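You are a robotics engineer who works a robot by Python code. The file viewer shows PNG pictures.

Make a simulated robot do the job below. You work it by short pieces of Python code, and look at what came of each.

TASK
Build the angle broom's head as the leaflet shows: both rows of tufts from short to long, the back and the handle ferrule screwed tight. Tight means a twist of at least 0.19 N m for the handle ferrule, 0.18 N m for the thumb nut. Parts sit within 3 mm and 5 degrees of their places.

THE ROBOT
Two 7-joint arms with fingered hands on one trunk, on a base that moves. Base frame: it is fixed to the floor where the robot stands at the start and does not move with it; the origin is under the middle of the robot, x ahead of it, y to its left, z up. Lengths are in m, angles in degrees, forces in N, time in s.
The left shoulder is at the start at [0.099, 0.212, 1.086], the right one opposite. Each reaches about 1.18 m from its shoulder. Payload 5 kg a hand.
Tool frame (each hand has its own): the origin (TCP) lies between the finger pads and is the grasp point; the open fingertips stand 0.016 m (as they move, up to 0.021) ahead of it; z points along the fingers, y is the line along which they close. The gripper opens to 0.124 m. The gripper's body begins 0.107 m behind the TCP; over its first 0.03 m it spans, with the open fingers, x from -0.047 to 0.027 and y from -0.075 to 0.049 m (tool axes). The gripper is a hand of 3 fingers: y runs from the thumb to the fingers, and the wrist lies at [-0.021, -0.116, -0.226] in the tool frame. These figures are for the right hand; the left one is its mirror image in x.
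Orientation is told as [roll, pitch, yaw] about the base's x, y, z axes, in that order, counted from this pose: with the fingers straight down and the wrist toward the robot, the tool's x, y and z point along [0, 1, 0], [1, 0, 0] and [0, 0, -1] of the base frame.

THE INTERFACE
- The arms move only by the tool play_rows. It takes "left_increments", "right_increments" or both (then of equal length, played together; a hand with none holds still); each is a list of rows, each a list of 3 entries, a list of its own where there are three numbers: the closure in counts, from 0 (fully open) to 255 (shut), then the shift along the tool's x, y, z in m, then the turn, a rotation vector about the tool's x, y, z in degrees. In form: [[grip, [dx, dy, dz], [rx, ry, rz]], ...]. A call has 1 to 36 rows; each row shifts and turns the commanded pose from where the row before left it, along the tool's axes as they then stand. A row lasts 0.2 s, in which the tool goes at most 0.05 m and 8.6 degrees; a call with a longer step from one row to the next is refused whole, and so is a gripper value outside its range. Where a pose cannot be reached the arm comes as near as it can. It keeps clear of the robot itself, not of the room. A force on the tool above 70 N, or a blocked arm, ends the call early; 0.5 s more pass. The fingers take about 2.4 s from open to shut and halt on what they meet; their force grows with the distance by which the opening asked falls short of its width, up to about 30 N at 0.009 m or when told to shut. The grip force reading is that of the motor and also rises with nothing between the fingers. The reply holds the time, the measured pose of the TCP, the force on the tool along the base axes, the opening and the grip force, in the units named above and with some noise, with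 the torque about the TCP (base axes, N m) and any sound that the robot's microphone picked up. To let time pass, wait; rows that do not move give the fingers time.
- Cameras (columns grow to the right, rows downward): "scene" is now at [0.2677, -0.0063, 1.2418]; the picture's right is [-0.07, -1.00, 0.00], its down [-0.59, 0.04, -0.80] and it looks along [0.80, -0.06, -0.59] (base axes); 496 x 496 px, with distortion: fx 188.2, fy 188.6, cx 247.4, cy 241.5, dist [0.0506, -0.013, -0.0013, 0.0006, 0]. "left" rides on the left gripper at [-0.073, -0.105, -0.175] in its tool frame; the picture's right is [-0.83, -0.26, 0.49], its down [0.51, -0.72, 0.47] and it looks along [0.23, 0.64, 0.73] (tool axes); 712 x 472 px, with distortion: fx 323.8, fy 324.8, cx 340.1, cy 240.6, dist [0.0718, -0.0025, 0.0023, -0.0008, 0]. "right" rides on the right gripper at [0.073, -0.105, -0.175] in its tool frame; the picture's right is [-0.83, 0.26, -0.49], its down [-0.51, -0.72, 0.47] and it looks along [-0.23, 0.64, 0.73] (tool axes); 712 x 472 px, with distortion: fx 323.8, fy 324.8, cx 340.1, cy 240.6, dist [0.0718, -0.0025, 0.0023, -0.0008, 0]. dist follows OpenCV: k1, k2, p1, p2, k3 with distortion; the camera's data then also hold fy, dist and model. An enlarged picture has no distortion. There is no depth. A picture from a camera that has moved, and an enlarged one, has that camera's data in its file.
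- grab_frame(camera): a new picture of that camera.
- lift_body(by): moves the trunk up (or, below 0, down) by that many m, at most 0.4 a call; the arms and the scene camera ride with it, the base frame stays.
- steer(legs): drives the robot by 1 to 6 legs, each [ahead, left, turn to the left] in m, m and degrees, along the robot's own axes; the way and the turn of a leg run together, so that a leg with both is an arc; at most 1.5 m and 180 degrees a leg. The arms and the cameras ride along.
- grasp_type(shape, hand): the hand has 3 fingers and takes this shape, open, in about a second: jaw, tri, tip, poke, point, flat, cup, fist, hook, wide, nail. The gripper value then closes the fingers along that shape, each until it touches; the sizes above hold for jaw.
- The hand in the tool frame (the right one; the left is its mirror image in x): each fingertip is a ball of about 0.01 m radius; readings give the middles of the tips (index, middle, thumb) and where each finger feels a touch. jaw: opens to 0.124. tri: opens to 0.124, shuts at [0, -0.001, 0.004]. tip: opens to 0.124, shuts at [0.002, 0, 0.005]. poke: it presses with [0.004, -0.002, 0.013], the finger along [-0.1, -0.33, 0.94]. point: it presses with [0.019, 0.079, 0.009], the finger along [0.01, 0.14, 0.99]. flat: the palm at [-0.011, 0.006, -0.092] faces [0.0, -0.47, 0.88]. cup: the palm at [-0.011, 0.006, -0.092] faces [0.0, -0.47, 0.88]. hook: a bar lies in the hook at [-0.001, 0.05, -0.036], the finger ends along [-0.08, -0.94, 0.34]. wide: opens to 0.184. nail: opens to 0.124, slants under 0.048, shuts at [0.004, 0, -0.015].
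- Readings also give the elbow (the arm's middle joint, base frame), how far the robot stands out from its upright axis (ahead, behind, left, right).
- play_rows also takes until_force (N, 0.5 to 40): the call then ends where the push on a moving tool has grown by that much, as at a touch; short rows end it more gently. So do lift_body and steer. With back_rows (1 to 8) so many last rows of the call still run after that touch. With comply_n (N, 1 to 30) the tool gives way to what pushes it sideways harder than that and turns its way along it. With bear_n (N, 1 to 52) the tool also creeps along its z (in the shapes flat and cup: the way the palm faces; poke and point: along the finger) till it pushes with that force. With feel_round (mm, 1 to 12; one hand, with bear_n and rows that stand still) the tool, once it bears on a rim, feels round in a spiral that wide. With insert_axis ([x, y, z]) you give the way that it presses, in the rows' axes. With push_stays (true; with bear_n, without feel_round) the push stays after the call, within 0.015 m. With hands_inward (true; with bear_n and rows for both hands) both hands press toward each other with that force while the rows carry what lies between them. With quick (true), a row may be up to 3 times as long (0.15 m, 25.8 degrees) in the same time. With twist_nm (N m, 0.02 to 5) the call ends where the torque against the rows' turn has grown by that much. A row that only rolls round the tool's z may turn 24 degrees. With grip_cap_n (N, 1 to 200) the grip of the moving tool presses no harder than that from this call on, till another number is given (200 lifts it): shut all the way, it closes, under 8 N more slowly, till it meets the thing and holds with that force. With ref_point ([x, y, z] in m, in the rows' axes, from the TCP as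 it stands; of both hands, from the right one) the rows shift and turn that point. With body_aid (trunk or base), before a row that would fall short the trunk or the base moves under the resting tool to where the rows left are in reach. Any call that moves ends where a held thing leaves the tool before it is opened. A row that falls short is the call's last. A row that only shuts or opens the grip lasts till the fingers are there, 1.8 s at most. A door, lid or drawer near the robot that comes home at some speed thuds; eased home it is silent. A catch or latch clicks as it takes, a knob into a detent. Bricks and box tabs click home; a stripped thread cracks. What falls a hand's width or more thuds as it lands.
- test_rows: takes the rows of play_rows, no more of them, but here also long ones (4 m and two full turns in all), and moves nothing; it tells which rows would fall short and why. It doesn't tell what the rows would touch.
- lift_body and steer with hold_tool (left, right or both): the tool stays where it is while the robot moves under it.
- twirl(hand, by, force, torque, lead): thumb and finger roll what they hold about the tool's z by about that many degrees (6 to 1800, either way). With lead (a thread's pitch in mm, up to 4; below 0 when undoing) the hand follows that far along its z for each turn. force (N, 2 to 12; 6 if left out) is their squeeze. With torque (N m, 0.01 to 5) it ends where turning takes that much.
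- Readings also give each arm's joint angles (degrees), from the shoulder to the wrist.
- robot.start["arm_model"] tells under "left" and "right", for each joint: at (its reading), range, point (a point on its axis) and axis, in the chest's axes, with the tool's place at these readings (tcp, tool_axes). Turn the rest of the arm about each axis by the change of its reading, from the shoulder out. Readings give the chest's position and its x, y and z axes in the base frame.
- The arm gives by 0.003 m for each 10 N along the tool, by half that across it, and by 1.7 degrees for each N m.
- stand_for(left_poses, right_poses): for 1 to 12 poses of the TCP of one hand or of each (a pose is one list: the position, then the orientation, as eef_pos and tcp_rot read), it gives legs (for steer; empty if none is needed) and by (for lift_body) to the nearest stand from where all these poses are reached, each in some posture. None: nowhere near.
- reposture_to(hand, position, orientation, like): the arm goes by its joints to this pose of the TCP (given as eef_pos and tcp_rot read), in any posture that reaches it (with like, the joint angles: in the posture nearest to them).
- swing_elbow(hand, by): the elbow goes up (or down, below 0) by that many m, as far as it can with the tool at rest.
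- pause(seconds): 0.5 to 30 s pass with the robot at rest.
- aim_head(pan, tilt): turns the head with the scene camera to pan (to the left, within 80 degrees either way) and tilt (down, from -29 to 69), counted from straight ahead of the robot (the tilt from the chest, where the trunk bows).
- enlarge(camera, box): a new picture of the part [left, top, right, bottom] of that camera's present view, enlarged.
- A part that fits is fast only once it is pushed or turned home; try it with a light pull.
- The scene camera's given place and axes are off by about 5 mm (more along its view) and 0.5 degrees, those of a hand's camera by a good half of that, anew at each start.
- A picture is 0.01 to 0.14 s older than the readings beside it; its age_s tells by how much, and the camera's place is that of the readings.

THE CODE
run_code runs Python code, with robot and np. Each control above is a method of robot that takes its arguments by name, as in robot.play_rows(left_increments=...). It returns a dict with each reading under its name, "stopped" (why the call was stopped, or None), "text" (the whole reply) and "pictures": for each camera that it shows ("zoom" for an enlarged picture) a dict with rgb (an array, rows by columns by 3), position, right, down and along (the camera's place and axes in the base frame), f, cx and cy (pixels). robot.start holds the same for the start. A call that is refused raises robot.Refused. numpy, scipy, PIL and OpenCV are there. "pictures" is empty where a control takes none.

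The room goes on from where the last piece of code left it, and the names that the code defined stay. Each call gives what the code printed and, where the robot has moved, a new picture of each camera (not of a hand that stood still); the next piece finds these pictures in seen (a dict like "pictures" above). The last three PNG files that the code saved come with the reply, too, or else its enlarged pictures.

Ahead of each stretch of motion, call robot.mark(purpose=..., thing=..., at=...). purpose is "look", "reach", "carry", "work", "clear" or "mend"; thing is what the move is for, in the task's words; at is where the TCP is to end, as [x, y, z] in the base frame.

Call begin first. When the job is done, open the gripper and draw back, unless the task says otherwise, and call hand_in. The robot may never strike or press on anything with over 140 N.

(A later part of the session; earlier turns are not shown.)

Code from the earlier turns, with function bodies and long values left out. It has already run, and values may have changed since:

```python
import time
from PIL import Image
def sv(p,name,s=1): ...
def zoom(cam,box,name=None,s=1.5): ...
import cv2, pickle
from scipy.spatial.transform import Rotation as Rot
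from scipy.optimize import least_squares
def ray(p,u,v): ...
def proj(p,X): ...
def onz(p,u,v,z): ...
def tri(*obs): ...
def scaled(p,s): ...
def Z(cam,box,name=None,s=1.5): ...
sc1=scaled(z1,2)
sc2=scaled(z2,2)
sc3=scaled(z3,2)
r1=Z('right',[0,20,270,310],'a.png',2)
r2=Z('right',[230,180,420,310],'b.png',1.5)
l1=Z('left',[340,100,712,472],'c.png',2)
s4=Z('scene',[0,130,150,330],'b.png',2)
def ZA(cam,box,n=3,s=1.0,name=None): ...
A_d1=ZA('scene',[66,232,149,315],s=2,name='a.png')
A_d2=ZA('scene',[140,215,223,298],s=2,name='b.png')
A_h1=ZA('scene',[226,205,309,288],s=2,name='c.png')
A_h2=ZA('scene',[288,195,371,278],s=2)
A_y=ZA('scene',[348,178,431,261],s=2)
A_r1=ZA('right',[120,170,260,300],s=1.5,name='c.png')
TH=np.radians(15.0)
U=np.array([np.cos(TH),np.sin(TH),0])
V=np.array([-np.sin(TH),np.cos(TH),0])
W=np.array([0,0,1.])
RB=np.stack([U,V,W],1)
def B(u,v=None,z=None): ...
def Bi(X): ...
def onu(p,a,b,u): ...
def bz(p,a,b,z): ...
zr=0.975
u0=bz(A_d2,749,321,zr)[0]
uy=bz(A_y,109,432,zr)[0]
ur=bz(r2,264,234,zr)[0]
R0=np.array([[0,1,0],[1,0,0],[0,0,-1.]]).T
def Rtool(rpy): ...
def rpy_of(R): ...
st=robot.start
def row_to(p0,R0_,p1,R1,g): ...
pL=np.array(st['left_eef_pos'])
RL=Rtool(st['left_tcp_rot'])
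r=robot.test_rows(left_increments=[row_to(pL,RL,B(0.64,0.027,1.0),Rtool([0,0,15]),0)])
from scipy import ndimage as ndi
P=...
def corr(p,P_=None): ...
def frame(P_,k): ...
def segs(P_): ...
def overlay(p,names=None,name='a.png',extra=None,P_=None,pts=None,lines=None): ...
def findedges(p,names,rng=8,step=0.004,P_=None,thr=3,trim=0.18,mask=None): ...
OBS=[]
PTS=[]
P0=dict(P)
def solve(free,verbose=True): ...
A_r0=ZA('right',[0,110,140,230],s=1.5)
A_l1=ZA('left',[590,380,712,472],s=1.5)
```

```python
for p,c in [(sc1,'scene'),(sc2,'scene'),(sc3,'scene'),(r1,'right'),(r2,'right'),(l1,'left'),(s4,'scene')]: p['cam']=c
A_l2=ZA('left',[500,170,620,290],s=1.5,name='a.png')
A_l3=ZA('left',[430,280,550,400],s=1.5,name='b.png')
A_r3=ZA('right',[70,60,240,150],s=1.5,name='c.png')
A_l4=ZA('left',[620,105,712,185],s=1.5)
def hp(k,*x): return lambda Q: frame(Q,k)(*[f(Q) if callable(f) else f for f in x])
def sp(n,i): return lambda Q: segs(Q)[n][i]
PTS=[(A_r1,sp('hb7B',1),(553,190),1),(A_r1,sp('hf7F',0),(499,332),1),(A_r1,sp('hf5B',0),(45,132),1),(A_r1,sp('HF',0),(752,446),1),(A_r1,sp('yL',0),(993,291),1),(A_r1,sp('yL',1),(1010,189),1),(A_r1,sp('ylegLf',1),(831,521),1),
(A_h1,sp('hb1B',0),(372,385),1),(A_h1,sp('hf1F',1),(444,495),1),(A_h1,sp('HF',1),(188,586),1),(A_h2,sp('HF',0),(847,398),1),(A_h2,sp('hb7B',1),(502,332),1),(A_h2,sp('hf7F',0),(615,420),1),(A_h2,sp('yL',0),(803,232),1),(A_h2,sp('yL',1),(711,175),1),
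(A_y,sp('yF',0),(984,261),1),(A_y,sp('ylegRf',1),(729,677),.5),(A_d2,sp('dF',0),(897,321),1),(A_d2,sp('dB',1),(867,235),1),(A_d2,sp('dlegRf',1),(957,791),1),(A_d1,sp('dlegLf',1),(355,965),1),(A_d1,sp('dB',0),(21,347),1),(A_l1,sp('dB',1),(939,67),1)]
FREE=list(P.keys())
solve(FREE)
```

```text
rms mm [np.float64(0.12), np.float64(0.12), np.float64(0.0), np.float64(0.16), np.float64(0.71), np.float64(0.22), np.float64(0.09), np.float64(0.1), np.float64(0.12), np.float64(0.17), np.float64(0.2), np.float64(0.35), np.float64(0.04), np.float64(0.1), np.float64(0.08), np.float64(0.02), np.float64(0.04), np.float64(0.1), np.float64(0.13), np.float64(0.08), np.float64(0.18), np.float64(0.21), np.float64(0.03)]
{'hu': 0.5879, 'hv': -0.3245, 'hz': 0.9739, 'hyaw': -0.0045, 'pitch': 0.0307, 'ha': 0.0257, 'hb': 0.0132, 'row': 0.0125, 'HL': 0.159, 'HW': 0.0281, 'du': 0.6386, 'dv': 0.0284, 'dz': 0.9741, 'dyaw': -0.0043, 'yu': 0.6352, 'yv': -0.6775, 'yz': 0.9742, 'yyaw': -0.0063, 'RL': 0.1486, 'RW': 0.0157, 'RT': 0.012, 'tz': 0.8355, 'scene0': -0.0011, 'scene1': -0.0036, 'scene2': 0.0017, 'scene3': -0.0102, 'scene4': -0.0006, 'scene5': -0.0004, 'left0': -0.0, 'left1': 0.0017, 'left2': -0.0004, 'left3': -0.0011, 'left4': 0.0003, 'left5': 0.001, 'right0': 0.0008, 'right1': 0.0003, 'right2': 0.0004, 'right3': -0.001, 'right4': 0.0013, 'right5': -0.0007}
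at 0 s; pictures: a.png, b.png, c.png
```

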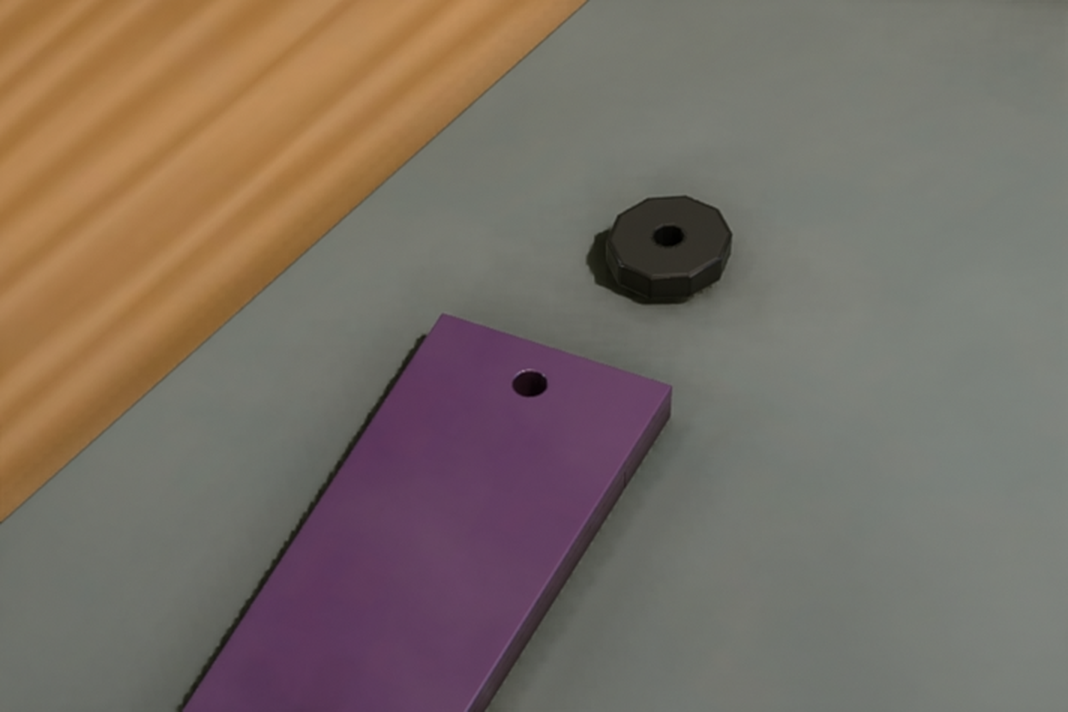

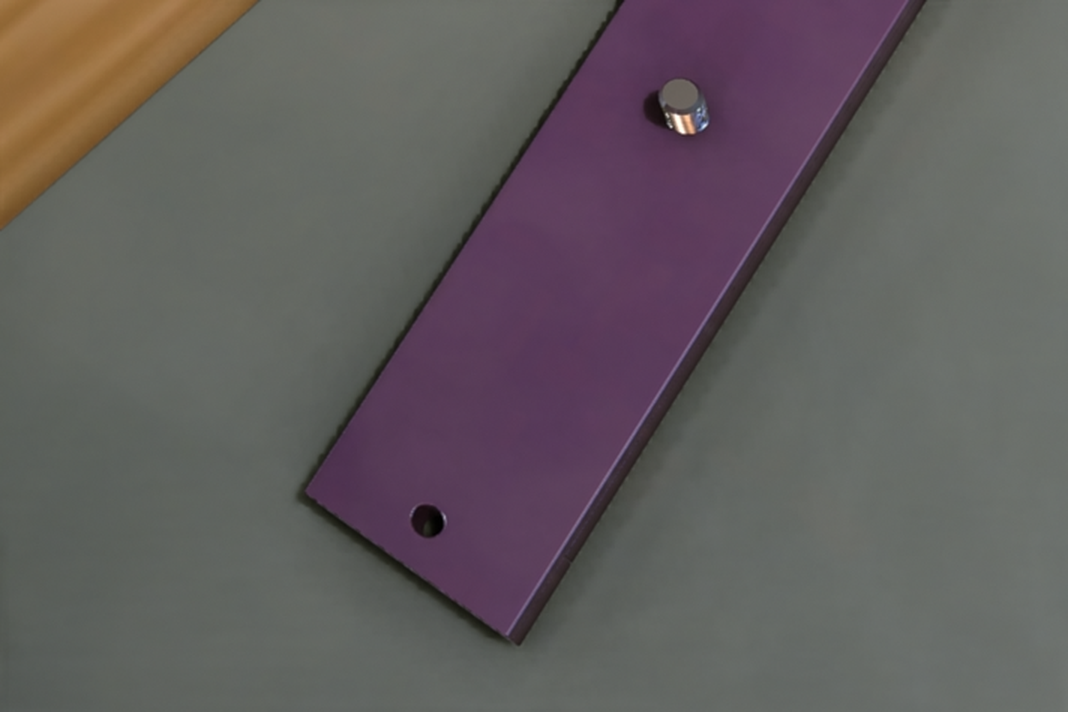

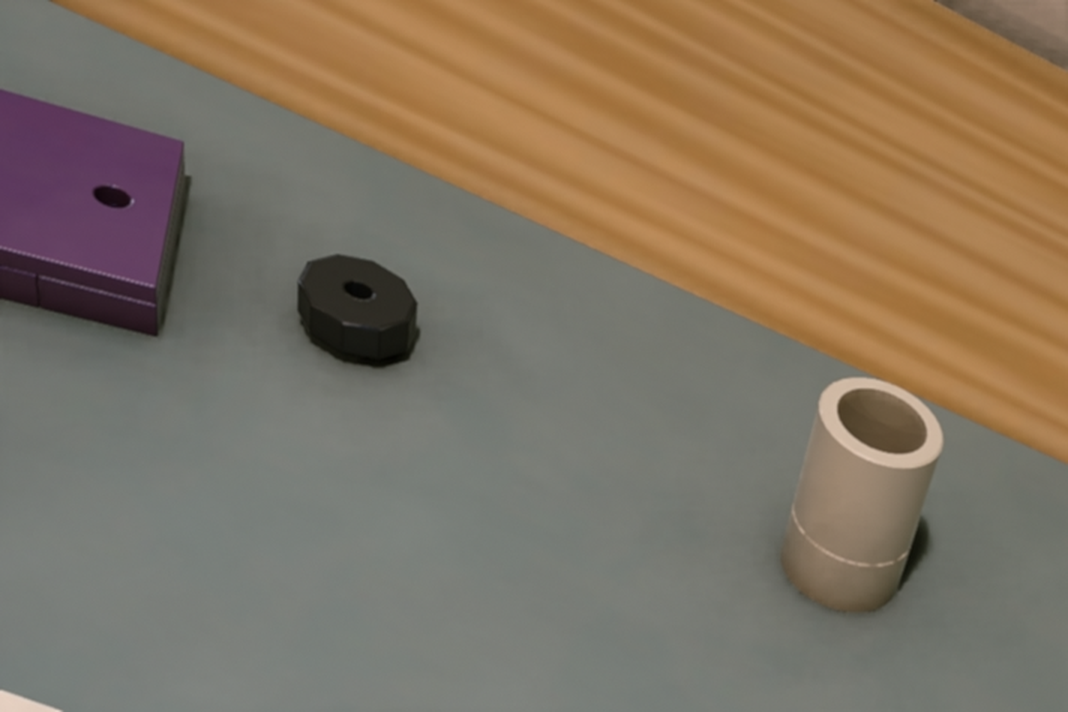

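```python
def tie(name,obs,w=1):
    X,_=tri(*[(corr(p),a,b) for p,a,b in obs])
    for i in range(3): P[f'{name}_{i}']=X[i];P0[f'{name}_{i}']=X[i]
    for p,a,b in obs: PTS.append((p,(lambda Q,n=name:np.array([Q[f'{n}_{i}'] for i in range(3)])),(a,b),w))
def T(name): return np.array([P[f'{name}_{i}'] for i in range(3)])
tie('nutR',[(A_l2,668.5,235.5),(A_r3,359.5,290),(A_h1,235.5,223.5)],2)
tie('holeR',[(A_l2,530,383),(A_r3,112.5,196),(A_h1,83.5,256.5)],2)
tie('pcB',[(A_l2,443,314),(A_r3,184,141),(A_h1,73,210)],1.5)
tie('fer',[(l1,1329,92),(A_r3,881,421),(A_h1,617,64.5)],1)
tie('nutL',[(A_d1,730,145),(l1,614,730)],1)
tie('studR',[(A_h2,658,240),(A_r1,635,207)],1)
tie('pinR',[(A_h2,744,292),(A_r1,761,304)],1)
holes=[n for n in segs(P) if n[0]=='h']
def addall(rng):
    global OBS
    OBS=[]
    for p,n in [(A_h1,holes+['HB','HF']),(A_h2,holes+['HB','HF']),(A_r1,holes+['HB','HF','ylegLb']),(A_r0,holes+['HB','HF']),(A_d1,['dF','dFb','dlegLf','dfootL']),(A_d2,['dF','dFb','dlegRf','dfootR']),(A_y,['yF','ylegRf']),(A_l1,['dB','dF','dR'])]:
        OBS.append((p,findedges(p,n,rng)))
solve(list(P),False);addall(7);solve(list(P),False);addall(4);solve(list(P))
print([len(E) for p,E in OBS])
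A_f=ZA('scene',[55,55,138,138],s=2)
ft=np.array(st['left_eef_pos'])+np.array(st['left_fingertips'])@Rtool(st['left_tcp_rot']).T
def ballov(p,C,r=0.01,name='a.png',im=None):
    q=corr(p); im=p['rgb'].copy() if im is None else im
    for c in C:
        d=c-q['position'];d/=np.linalg.norm(d);a=np.cross(d,[0.3,0.2,1]);a/=np.linalg.norm(a);b=np.cross(d,a);t=np.linspace(0,2*np.pi,40)[:,None]
        x=proj(q,c+r*(np.cos(t)*a+np.sin(t)*b)); cv2.polylines(im,[np.round(x*16).astype(np.int32)],False,(255,255,0),1,cv2.LINE_AA,4)
    if name: Image.fromarray(im).save(name)
    return im
ballov(A_f,ft,name='a.png')
A_fl=ZA('left',[250,170,390,280],s=1.5); ballov(A_fl,ft,name='b.png')
overlay(A_r0,name='c.png');
```

```text
rms mm [np.float64(0.08), np.float64(0.08), np.float64(0.07), np.float64(0.05), np.float64(0.16), np.float64(0.13), np.float64(0.11), np.float64(0.15), np.float64(0.3), np.float64(0.24), np.float64(0.2), np.float64(0.42), np.float64(0.67), np.float64(0.08), np.float64(0.57), np.float64(0.12), np.float64(0.18), np.float64(0.13), np.float64(0.29), np.float64(0.28), np.float64(0.09), np.float64(0.42), np.float64(0.37), np.float64(0.22), np.float64(0.09), np.float64(0.24), np.float64(0.29), np.float64(0.22), np.float64(0.09), np.float64(0.51), np.float64(0.21), np.float64(0.04), np.float64(0.07), np.float64(0.14), np.float64(0.03), np.float64(0.04), np.float64(0.05), np.float64(0.37), np.float64(0.16), np.float64(0.17), np.float64(0.76), np.float64(0.28), np.float64(0.02), np.float64(0.02), np.float64(0.03), np.float64(0.04), np.float64(0.04), np.float64(0.19), np.float64(0.25)]
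{'hu': 0.5877, 'hv': -0.3243, 'hz': 0.9746, 'hyaw': -0.0044, 'pitch': 0.0309, 'ha': 0.0245, 'hb': 0.0133, 'row': 0.0124, 'HL': 0.1591, 'HW': 0.0281, 'du': 0.6389, 'dv': 0.0284, 'dz': 0.9741, 'dyaw': -0.0043, 'yu': 0.6354, 'yv': -0.6775, 'yz': 0.9742, 'yyaw': -0.0053, 'RL': 0.1487, 'RW': 0.0158, 'RT': 0.0111, 'tz': 0.8357, 'scene0': -0.0014, 'scene1': -0.0045, 'scene2': 0.0014, 'scene3': -0.0112, 'scene4': -0.0004, 'scene5': -0.0004, 'left0': 0.0002, 'left1': 0.0013, 'left2': -0.0009, 'left3': -0.0003, 'left4': -0.0009, 'left5': 0.0022, 'right0': 0.0004, 'right1': 0.0001, 'right2': 0.0007, 'right3': -0.0006, 'right4': 0.0026, 'right5': -0.0018, 'nutR_0': 0.9095, 'nutR_1': -0.043, 'nutR_2': 0.8498, 'holeR_0': 0.8902, 'holeR_1': 0.0074, 'holeR_2': 0.8514, 'pcB_0': 0.9199, 'pcB_1': 0.0108, 'pcB_2': 0.851, 'fer_0': 0.9306, 'fer_1': -0.1706, 'fer_2': 0.8927, 'nutL_0': 0.8028, 'nutL_1': 0.3558, 'nutL_2': 0.8523, 'studR_0': 0.6829, 'studR_1': -0.2785, 'studR_2': 1.005, 'pinR_0': 0.6908, 'pinR_1': -0.3082, 'pinR_2': 0.986}
[188, 192, 160, 202, 45, 56, 50, 13]
at 0 s; pictures: a.png, b.png, c.png
```

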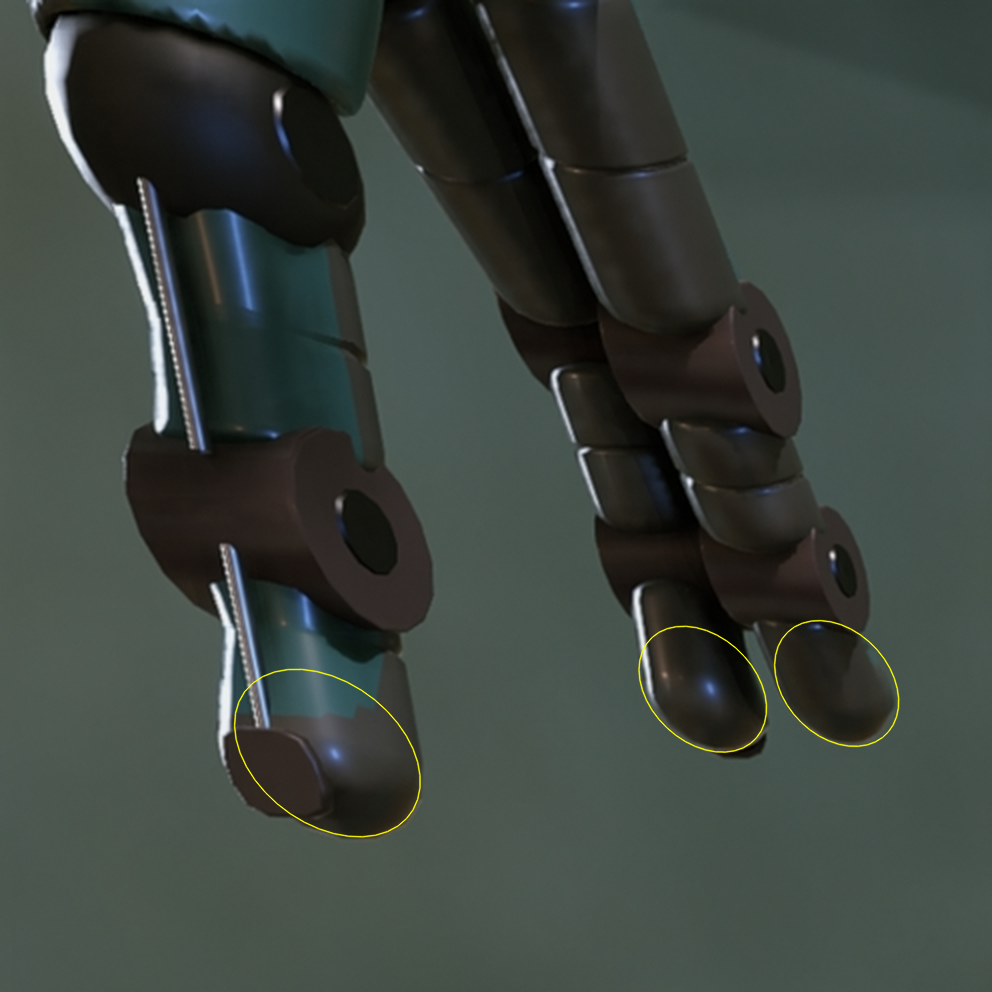

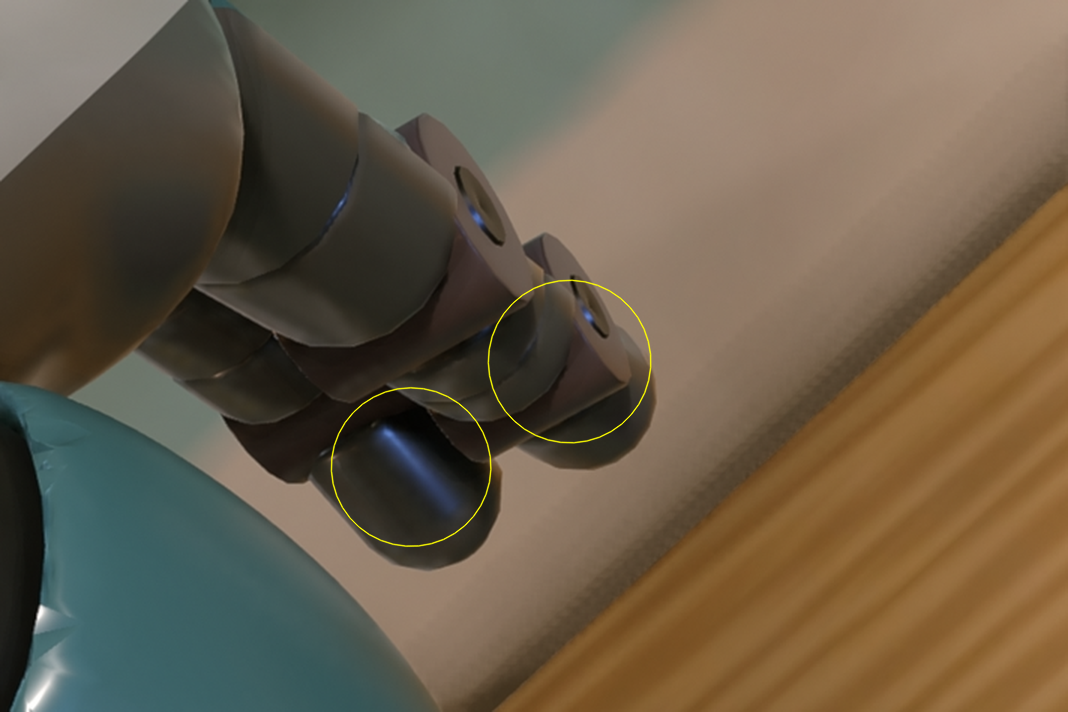

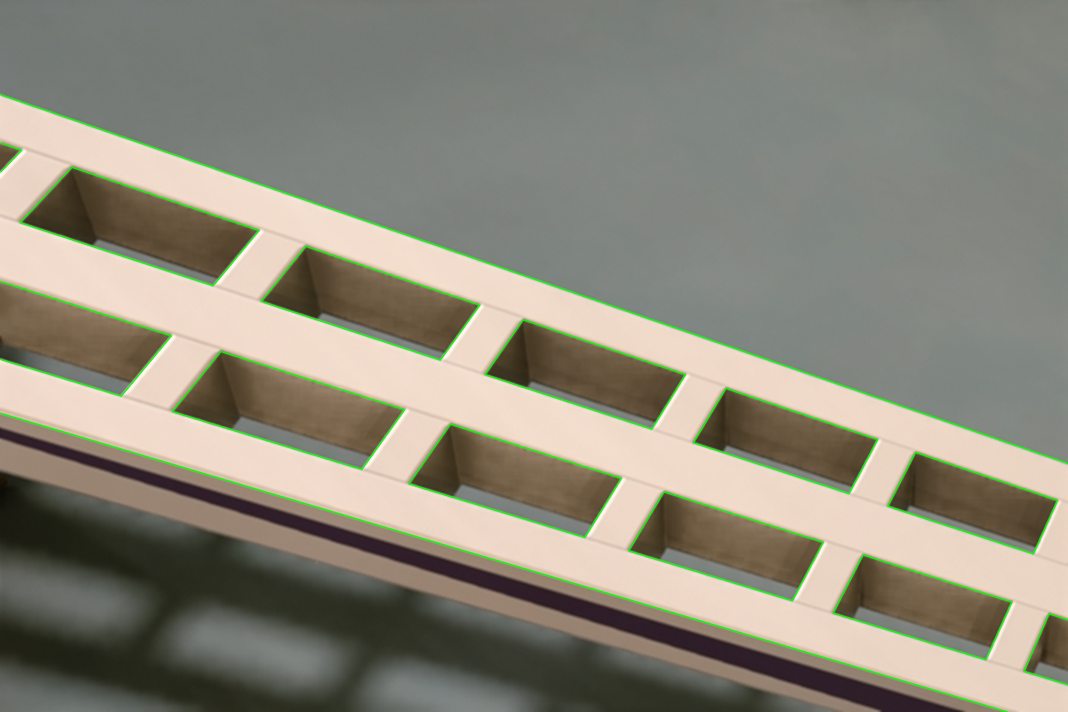

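```python
YAW=14.75
last=dict(robot.start); LOG=[]
def upd(r,show=True,hands=('left','right')):
    global last
    last.update({k:v for k,v in r.items() if k not in('pictures',)}); LOG.append({k:v for k,v in r.items() if k!='pictures'})
    if show:
        print('t',r.get('t'),'stopped:',r.get('stopped'))
        known=set(k+':' for k in r.keys())
        for ln in r['text'].split('\n'):
            if not any(ln.startswith(x) for x in ('t:','left_','right_','trunk travel','robot x','stands out','chest','head pan')): print('  >>',ln)
        for h in hands:
            print(' ',h,'uvz',Bi(r[h+'_eef_pos']),'rot',r[h+'_tcp_rot'],'F',Bi(r[h+'_wrist_force']).round(1),'M',Bi(r[h+'_moment']).round(3),'w',r[h+'_grip_width'],'gf',r[h+'_finger_force'])
            print('    tips',r[h+'_fingertips'],'elb',Bi(r[h+'_elbow']).round(3),'q',r[h+'_joint angles'],{k:v for k,v in r.items() if k.startswith(h) and k[len(h)+1:] not in('eef_pos','tcp_rot','wrist_force','moment','grip_width','finger_force','fingertips','elbow','joint angles','shape')})
    return r
def pose(h): return np.array(last[h+'_eef_pos']),Rtool(last[h+'_tcp_rot'])
GR={'left':0,'right':0}
def gw(w): return int(np.clip(round(255*(1-w/0.124)),0,255))
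def path(h,wps,vmax=0.04,wmax=7.0,acc=0.012,rad=0.04,g=None,gfrac=(0,0.7),start=None,vend=None):
    """wps: list of (pos,R); corners rounded; returns rows"""
    p0,Rr=start or pose(h); pts=[p0]+[np.array(w[0],float) for w in wps]; Rs=[Rr]+[w[1] for w in wps]
    def lerp(i,t): return pts[i]+(pts[i+1]-pts[i])*t, Rs[i]@Rot.from_rotvec(Rot.from_matrix(Rs[i].T@Rs[i+1]).as_rotvec()*t).as_matrix()
    n=len(wps); Ls=[max(np.linalg.norm(pts[i+1]-pts[i]),1e-6) for i in range(n)]
    rads=[0]+[min(rad if np.isscalar(rad) else rad[i],Ls[i]*(.95 if i==0 else .5),Ls[i+1]*(.95 if i==n-2 else .5)) for i in range(n-1)]+[0]
    D=[]
    for i in range(n):
        for t in np.linspace(rads[i]/Ls[i],1-rads[i+1]/Ls[i],40): D.append(lerp(i,t))
        if i<n-1:
            a,Ra=lerp(i,1-rads[i+1]/Ls[i]); c,Rc=lerp(i+1,rads[i+1]/Ls[i+1]); rv=Rot.from_matrix(Ra.T@Rc).as_rotvec()
            for t in np.linspace(0,1,22)[1:-1]: D.append(((1-t)**2*a+2*t*(1-t)*pts[i+1]+t*t*c,Ra@Rot.from_rotvec(rv*t).as_matrix()))
    ds=[max(np.linalg.norm(D[i+1][0]-D[i][0]),np.degrees(Rot.from_matrix(D[i][1].T@D[i+1][1]).magnitude())/wmax*vmax)+1e-12 for i in range(len(D)-1)]
    s=np.concatenate([[0],np.cumsum(ds)]);tot=s[-1]
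    for N in range(1,200):
        st_=np.array([min(vmax,acc*(k+.6),(vend or acc*.5)+acc*(N-1-k)) for k in range(N)])
        if st_.sum()>=tot: break
    sk=np.cumsum(st_)/st_.sum()*tot; rows=[];pp,RR=p0,Rr;g0=GR[h];g1=g0 if g is None else g
    for k,x in enumerate(sk):
        i=min(np.searchsorted(s,x-1e-12),len(D)-1);i=max(i,1);t=np.clip((x-s[i-1])/(s[i]-s[i-1]),0,1)
        p=D[i-1][0]+(D[i][0]-D[i-1][0])*t;R=D[i-1][1]@Rot.from_rotvec(Rot.from_matrix(D[i-1][1].T@D[i][1]).as_rotvec()*t).as_matrix()
        f=np.clip(((k+1)/N-gfrac[0])/(gfrac[1]-gfrac[0]),0,1)
        rows.append(row_to(pp,RR,p,R,round(g0+(g1-g0)*f)));pp,RR=p,R
    return rows
def play(h,rows,show=True,**kw):
    r=robot.play_rows(**{h+'_increments':rows},**kw); GR[h]=rows[-1][0]
    return upd(r,show,(h,))
def still(h,n,g=None): return [[GR[h] if g is None else int(g),[0,0,0],[0,0,0]] for i in range(n)]
def test(h,rows):
    t=robot.test_rows(**{h+'_increments':rows})['text']; return t
RD=Rtool([0,0,YAW])
def dpos(k,i,z=0): return frame(P,k)(0,(4-i)*0.036,z)
tg=dpos('d',4,0.05)
rows=path('left',[(tg+[0,0,0.05],RD),(tg,RD)],g=gw(0.028),gfrac=(0,.8))
print(len(rows),test('left',rows))
robot.mark(purpose='reach',thing='shortest dark tuft',at=list(dpos('d',4,0.015)))
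upd(robot.grasp_type(shape='tip',hand='left'),hands=('left',))
r=play('left',rows+still('left',2,gw(0.028)))
print(r['text'])
```

```text
10 every row is in reach
left fingertips at the last pose, as now bent (base frame): [[0.681, 0.202, 1.02], [0.675, 0.226, 1.019], [0.541, 0.174, 1.022]]
t 0.9 stopped: None
  left uvz [0.787  0.0416 1.2131] rot [0.0, 0.0, -0.1] F [ 0.4 -0.3  0.7] M [-0.039 -0.031  0.02 ] w 0.1191 gf 0.0
    tips [[-0.0006, 0.0673, 0.0046], [0.013, -0.0039, -0.0512], [0.0001, -0.0723, 0.0028]] elb [0.593 0.364 1.102] q [124.3, 40.8, -39.4, 100.8, 63.6, -115.2, 41.0] {}
t 3.8 stopped: None
  >> left joints allow a turn about the tool's z of: [250.0, -90.0]
  left uvz [0.6396 0.0277 1.0242] rot [0.1, -0.1, 15.2] F [-0.1  0.4 -0.9] M [-0.003 -0.01  -0.01 ] w 0.0275 gf 0.0
    tips [[-0.0022, 0.023, 0.0051], [0.0137, -0.0041, -0.0571], [0.0, -0.0246, 0.0045]] elb [0.523 0.479 1.139] q [135.3, 57.5, -74.5, 133.9, 71.8, -102.9, 85.6] {'left_mean force': [-0.41, -0.05, -0.09], "left joints allow a turn about the tool's z of": [250.0, -90.0]}
t: 3.8
left_eef_pos: [0.6106, 0.1923, 1.0242]
left_tcp_rot: [0.1, -0.1, 15.2]
left_wrist_force: [-0.2, 0.4, -0.9]
left_mean force: [-0.41, -0.05, -0.09]
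left_moment: [0.0, -0.01, -0.01]
left_grip_width: 0.0275
left_finger_force: 0.0
left_shape: tip
left_fingertips: [[-0.0022, 0.023, 0.0051], [0.0137, -0.0041, -0.0571], [0.0, -0.0246, 0.0045]]
left_joint angles: [135.3, 57.5, -74.5, 133.9, 71.8, -102.9, 85.6]
left_elbow: [0.3812, 0.5979, 1.1388]
right_eef_pos: [0.5636, -0.4036, 1.1505]
right_tcp_rot: [-0.1, 0.0, 0.1]
right_wrist_force: [0.0, 0.0, 0.3]
right_mean force: [-0.22, 0.09, -0.45]
right_moment: [0.0, 0.03, 0.02]
right_grip_width: 0.1236
right_finger_force: 0.0
right_shape: jaw
right_fingertips: [[0.0091, 0.0706, 0.0037], [-0.0157, 0.0718, 0.0052], [-0.0002, -0.0719, 0.0014]]
right_joint angles: [100.6, 68.1, -12.9, 123.0, 81.6, -113.7, 39.0]
right_elbow: [0.2814, -0.6538, 1.0371]
left joints allow a turn about the tool's z of: [250.0, -90.0]
trunk travel left (down, up): [-0.275, 0.288]
robot x, y, heading: [-0.0005, -0.0005, 0.0]
stands out: [0.669, 0.297, 0.679, 0.747]
chest position: [0.0824, -0.0002, 1.0957]
chest axes: [[0.8064, 0.0, -0.5913], [0.0, 1.0, 0.0], [0.5913, 0.0, 0.8064]]
head pan, tilt: [-4.0, 36.4]
at 4 s; pictures: scene, left
```

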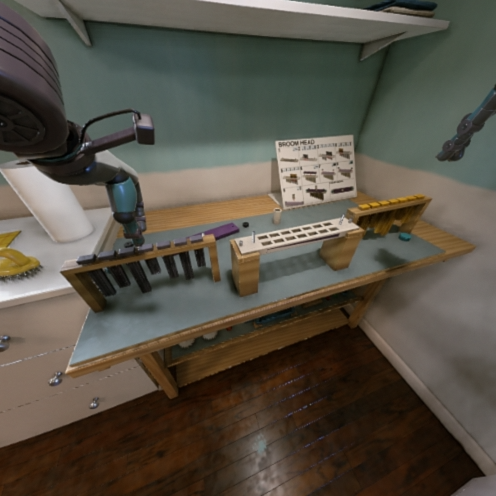

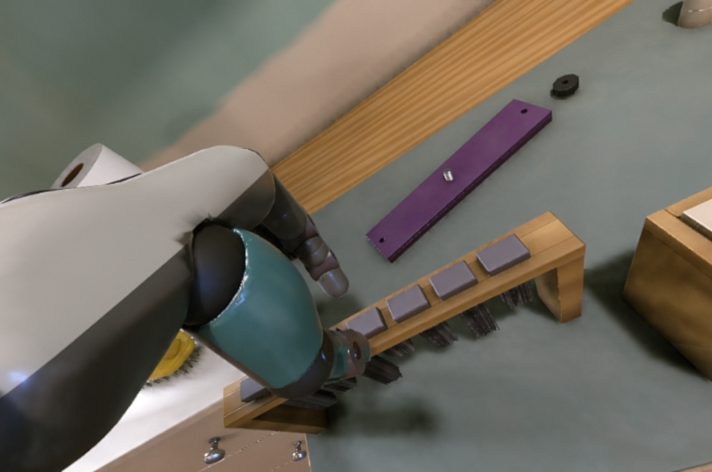

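```python
B_l1=ZA('left',[440,190,620,330],s=1.5)
B_l2=ZA('left',[290,250,440,390],s=1.5)
B_l3=ZA('left',[470,55,610,150],s=1.5)
B_l4=ZA('left',[350,160,480,275],s=1.5)
B_s=ZA('scene',[95,195,178,278],s=2)
def tips(h): p,R=pose(h); return p+np.array(last[h+'_fingertips'])@R.T
overlay(B_l1,name='a.png');ballov(B_l2,tips('left'),name='b.png',im=overlay(B_l2,name=None));ballov(B_s,tips('left'),name='c.png',im=overlay(B_s,name=None))
print(B_s['position'],B_s['along'])
print('nutR',proj(corr(B_l3),[T('nutR'),T('holeR'),T('pcB')]))
```

```text
[ 0.2682 -0.0064  1.2397] [ 0.8025 -0.0567 -0.594 ]
nutR [[722.9096 214.5374]
 [436.9624 413.596 ]
 [358.6184 322.7717]]
at 4 s; pictures: a.png, b.png, c.png
```

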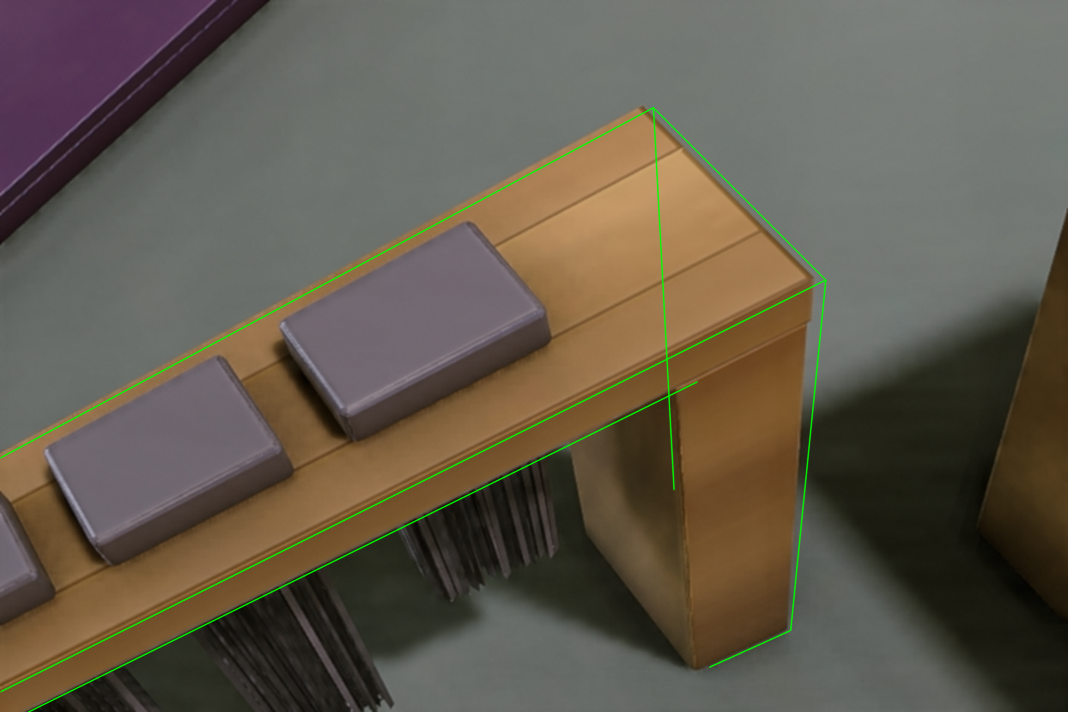

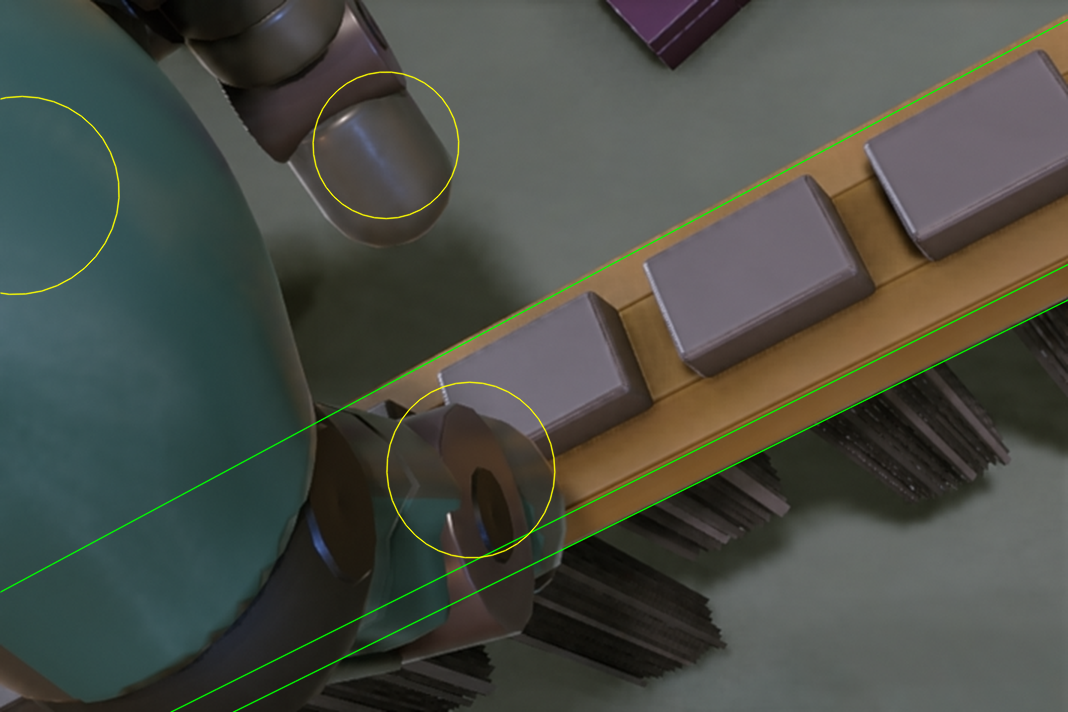

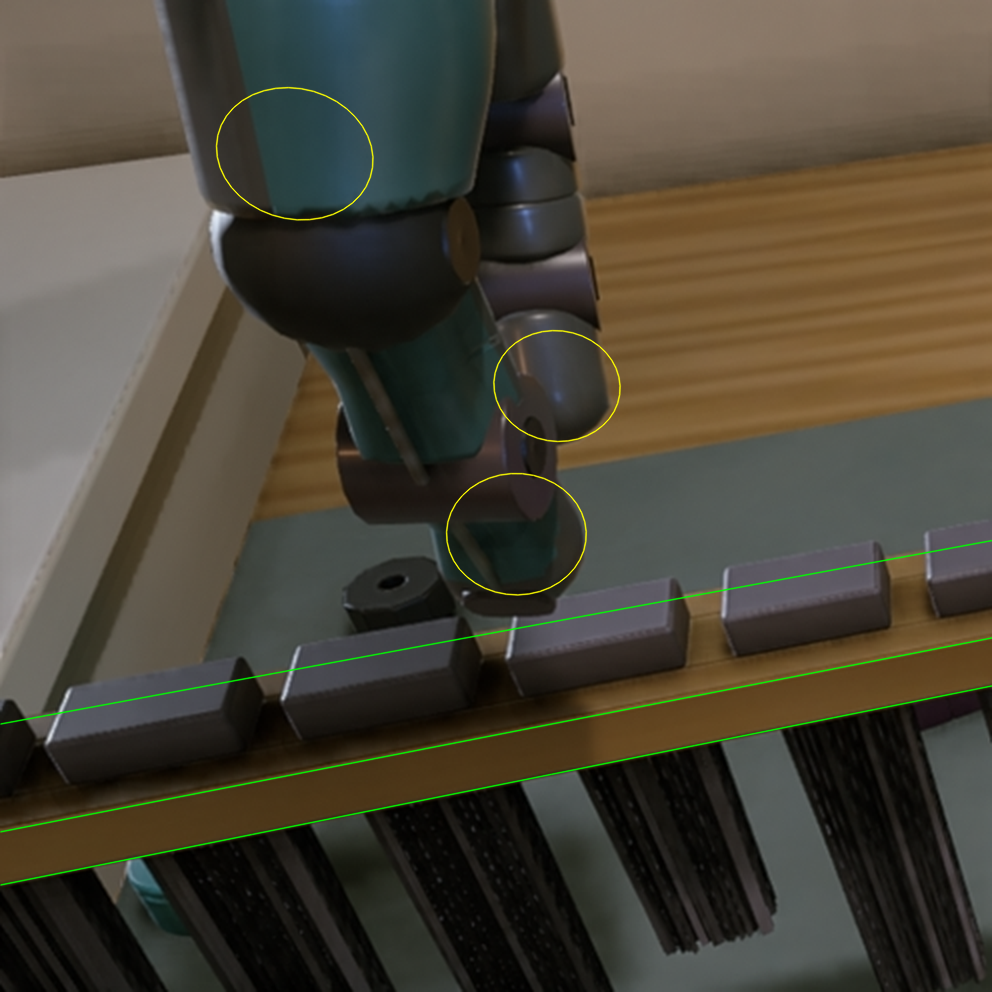

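```python
def arc(p,c,r,a0,a1,rng=8,n=14):
    im=ndi.gaussian_filter(p['rgb'].astype(float),(1,1,0));out=[]
    for a in np.radians(np.linspace(a0,a1,n)):
        nn=np.array([np.cos(a),np.sin(a)]);d=np.array([-nn[1],nn[0]]);s=np.arange(-rng,rng+.01,.5);x=np.array(c)+nn*r
        pt=x[None,None]+s[:,None,None]*nn+np.arange(-2,3)[None,:,None]*d
        pr=np.stack([ndi.map_coordinates(im[...,k],[pt[...,1],pt[...,0]],order=1).mean(1) for k in range(3)],1)
        g=np.linalg.norm(np.gradient(pr,axis=0),axis=1);i=np.argmax(g[1:-1])+1;out.append(x+nn*s[i])
    return np.array(out)
BALL=[]
P['rf']=P0['rf']=0.0088;P['df']=P0['df']=0.001
dn=np.array([0,0,-1.])
BALL=[(A_fl,ft[0],dn,arc(A_fl,(585,397),72,-10,120)),(A_fl,ft[1],dn,arc(A_fl,(429,497),72,0,140)),
      (A_f,ft[0],dn,arc(A_f,(841,688),55,10,140)),(B_l2,tips('left')[0],dn,arc(B_l2,(386,181),64,-10,140)),(B_s,tips('left')[0],dn,arc(B_s,(558,390),51,-10,85))]
def solve(free=None,verbose=True):
    free=free or list(P)
    x0=np.array([P[k] for k in free])
    pre=[(p,[e[0] for e in E],np.array([e[1] for e in E]),np.array([e[2] for e in E]),np.array([e[3] for e in E])) for p,E in OBS if len(E)]
    def res(x,split=False):
        Q=dict(P);Q.update(zip(free,x));S=segs(Q);R=[];R2=[];R3=[]
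        for p,ns,t,xy,nn in pre:
            a=np.array([S[n][0] for n in ns]);b=np.array([S[n][1] for n in ns]);X=a+(b-a)*t[:,None];q=corr(p,Q)
            dep=(X-q['position'])@q['along']
            R.append(((proj(q,X)-xy)*nn).sum(1)*dep/p['f']/0.0003*min(1,np.sqrt(40/len(ns))))
        for p,fn,xy,w in PTS:
            q=corr(p,Q);X=fn(Q,S) if fn.__code__.co_varnames[:2]==('Q','S') else fn(Q);dep=(X-q['position'])@q['along']
            R2.append((proj(q,X)[0]-xy)*dep/p['f']/0.0003*w)
        for p,c,ax,xy in BALL:
            q=corr(p,Q);C=c+ax*Q['df']-q['position']
            d=((xy[:,0:1]-p['cx'])/p['f'])*q['right']+((xy[:,1:2]-p['cy'])/p['f'])*q['down']+q['along'];d/=np.linalg.norm(d,axis=1)[:,None]
            R3.append((np.linalg.norm(np.cross(d,C),axis=1)-Q['rf'])/0.0003*.7)
        if split: return R,R2,R3
        pr=[]
        for c,(st_,sr) in dict(scene=(.005,.0087),left=(.003,.005),right=(.003,.005)).items():
            pr+=[Q[f'{c}{i}']/(st_ if i<3 else sr)*2 for i in range(6)]
        pr+=[(Q[k]-P0[k])/0.02 for k in free]+[(Q['df']-0.001)/0.001]
        return np.concatenate(R+R2+R3+[pr])
    s=least_squares(res,x0,loss='soft_l1',x_scale=1e-3,max_nfev=25)
    P.update(zip(free,s.x))
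    if verbose:
        for R in res(s.x,True): print('rms',[round(float(0.3*np.sqrt(np.mean(r**2))),2) for r in R])
        print({k:round(float(v),4) for k,v in P.items()})
def sp(n,i): return lambda Q,S: S[n][i]
def addtie(name,p,a,b,w=1): PTS.append((p,(lambda Q,n=name:np.array([Q[f'{n}_{i}'] for i in range(3)])),(a,b),w))
PTS=PTS[23:]+[(A_y,sp('yF',0),(984,261),1),(A_d2,sp('dF',0),(897,321),1),(A_d2,sp('dB',1),(867,235),1),(A_d2,sp('dlegRf',1),(957,791),1),(A_d1,sp('dlegLf',1),(355,965),1),(A_d1,sp('dB',0),(21,347),1),(A_l1,sp('dB',1),(939,67),1),(A_r1,sp('yL',0),(993,291),1),(A_r1,sp('yL',1),(1010,189),1),(A_h2,sp('yL',0),(803,232),1),(A_h2,sp('yL',1),(711,175),1),(A_h1,sp('HF',1),(188,586),1),(A_h2,sp('HF',0),(847,398),1),
 (B_l1,sp('dB',1),(642,105),1),(B_l1,sp('dF',0),(814,281),1),(B_l1,sp('dlegRf',1),(787,629),1)]
ims=[]
for p,c,ax,xy in BALL:
    im=p['rgb'].copy()
    for x in xy: cv2.circle(im,(int(x[0]),int(x[1])),2,(255,0,0),-1)
    m=xy.mean(0).astype(int); ims.append(np.pad(im,((200,200),(200,200),(0,0)))[m[1]+60:m[1]+300,m[0]+80:m[0]+320])
sv(np.hstack(ims),'a.png');sv(B_l3,'b.png');sv(B_l4,'c.png')
```

```text
at 4 s; pictures: a.png, b.png, c.png
```

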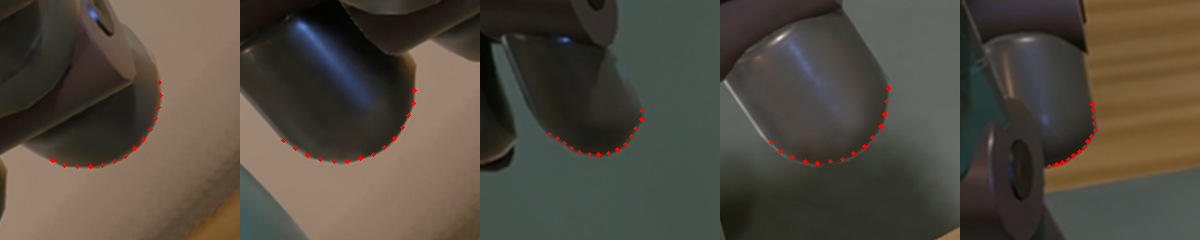

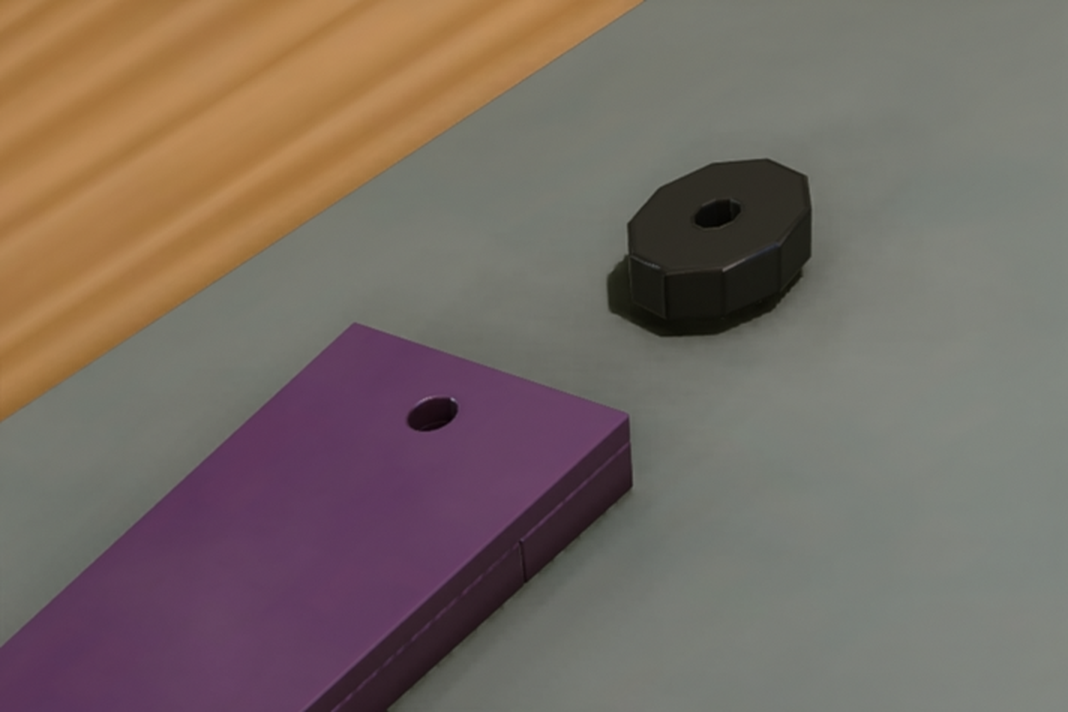

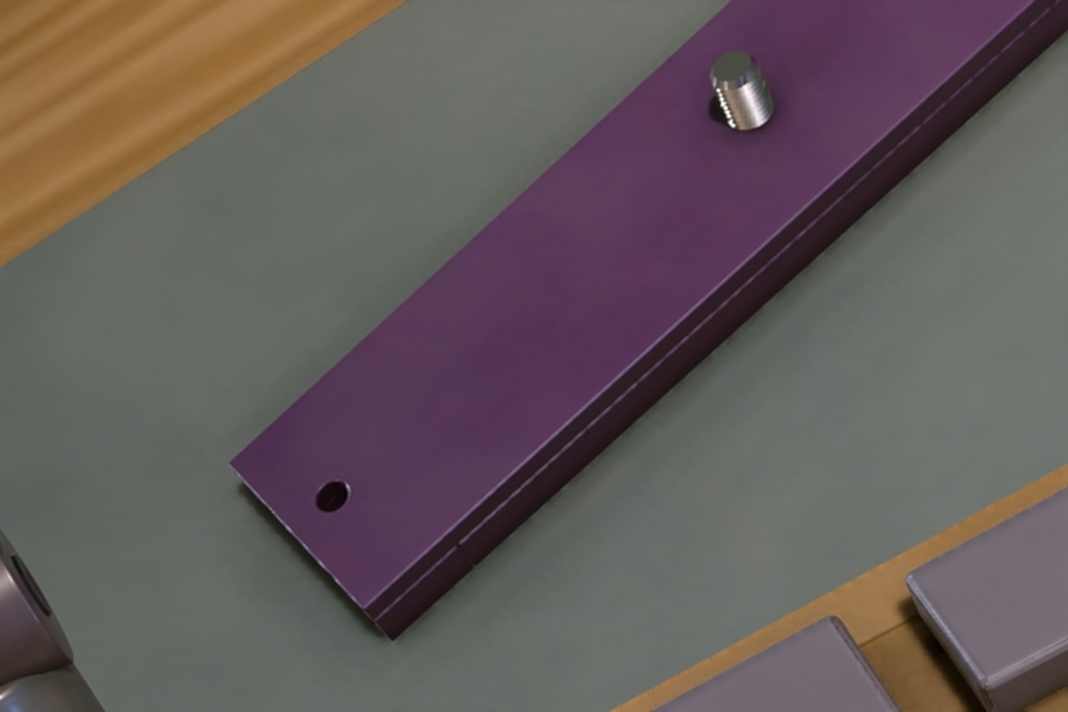

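```python
addtie('nutR',B_l3,717,212.5,2);addtie('holeR',B_l3,433,413.5,2);addtie('pcB',B_l3,354,322,1.5)
tie('holeL',[(B_l4,333.5,496.5),(A_l3,429,521)],2)
tie('pcLB',[(B_l4,229,463),(A_l3,305,491)],1.5)
tie('pstud',[(B_l4,734,68),(A_l3,680,94),(A_d2,747,215)],1.5)
t0=time.time();solve(verbose=False)
OBS+= [(B_l1,findedges(B_l1,['dB','dR','dlegRf','dFb'],5)),(B_s,findedges(B_s,['dF','dFb'],4))]
solve();print(time.time()-t0)
overlay(B_l1,name='a.png');ballov(B_l2,tips('left'),name='b.png',im=overlay(B_l2,name=None));ballov(B_s,tips('left'),name='c.png',im=overlay(B_s,name=None));
```

```text
rms [0.04, 0.03, 0.04, 0.02, 0.15, 0.14, 0.1, 0.28, 0.22, 0.25]
rms [0.19, 0.1, 0.08, 0.11, 0.1, 0.09, 0.23, 0.07, 0.26, 0.23, 0.06, 0.14, 0.22, 0.22, 0.04, 0.04, 0.2, 0.26, 0.38, 0.2, 0.24, 0.26, 0.17, 0.68, 0.41, 0.51, 0.05, 0.46, 0.38, 0.17, 0.21, 0.15, 0.32, 0.95, 0.16, 0.08, 0.32, 0.03, 0.03, 0.04, 0.04, 0.08, 0.17, 0.28]
rms [0.23, 0.43, 0.14, 0.39, 0.19]
{'hu': 0.5937, 'hv': -0.325, 'hz': 0.9727, 'hyaw': 0.0001, 'pitch': 0.0309, 'ha': 0.0245, 'hb': 0.0134, 'row': 0.0125, 'HL': 0.1587, 'HW': 0.0282, 'du': 0.6436, 'dv': 0.0277, 'dz': 0.9723, 'dyaw': -0.0005, 'yu': 0.6434, 'yv': -0.6786, 'yz': 0.9722, 'yyaw': 0.0, 'RL': 0.1487, 'RW': 0.016, 'RT': 0.0113, 'tz': 0.8343, 'scene0': -0.0005, 'scene1': -0.0048, 'scene2': 0.007, 'scene3': -0.008, 'scene4': -0.0046, 'scene5': -0.0021, 'left0': 0.0029, 'left1': -0.0016, 'left2': -0.0001, 'left3': 0.0026, 'left4': -0.0129, 'left5': 0.0054, 'right0': -0.0001, 'right1': -0.0024, 'right2': 0.0052, 'right3': 0.0045, 'right4': 0.0047, 'right5': -0.0035, 'nutR_0': 0.9166, 'nutR_1': -0.041, 'nutR_2': 0.8482, 'holeR_0': 0.8972, 'holeR_1': 0.0093, 'holeR_2': 0.8497, 'pcB_0': 0.927, 'pcB_1': 0.0129, 'pcB_2': 0.8495, 'fer_0': 0.9375, 'fer_1': -0.1688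, 'fer_2': 0.8915, 'nutL_0': 0.8104, 'nutL_1': 0.3599, 'nutL_2': 0.8487, 'studR_0': 0.6893, 'studR_1': -0.2776, 'studR_2': 1.0031, 'pinR_0': 0.6975, 'pinR_1': -0.3073, 'pinR_2': 0.9841, 'rf': 0.0093, 'df': 0.0007, 'holeL_0': 0.7753, 'holeL_1': 0.2201, 'holeL_2': 0.8508, 'pcLB_0': 0.7939, 'pcLB_1': 0.2443, 'pcLB_2': 0.8504, 'pstud_0': 0.8367, 'pstud_1': 0.1146, 'pstud_2': 0.8653}
8.255509853363037
at 4 s; pictures: a.png, b.png, c.png
```

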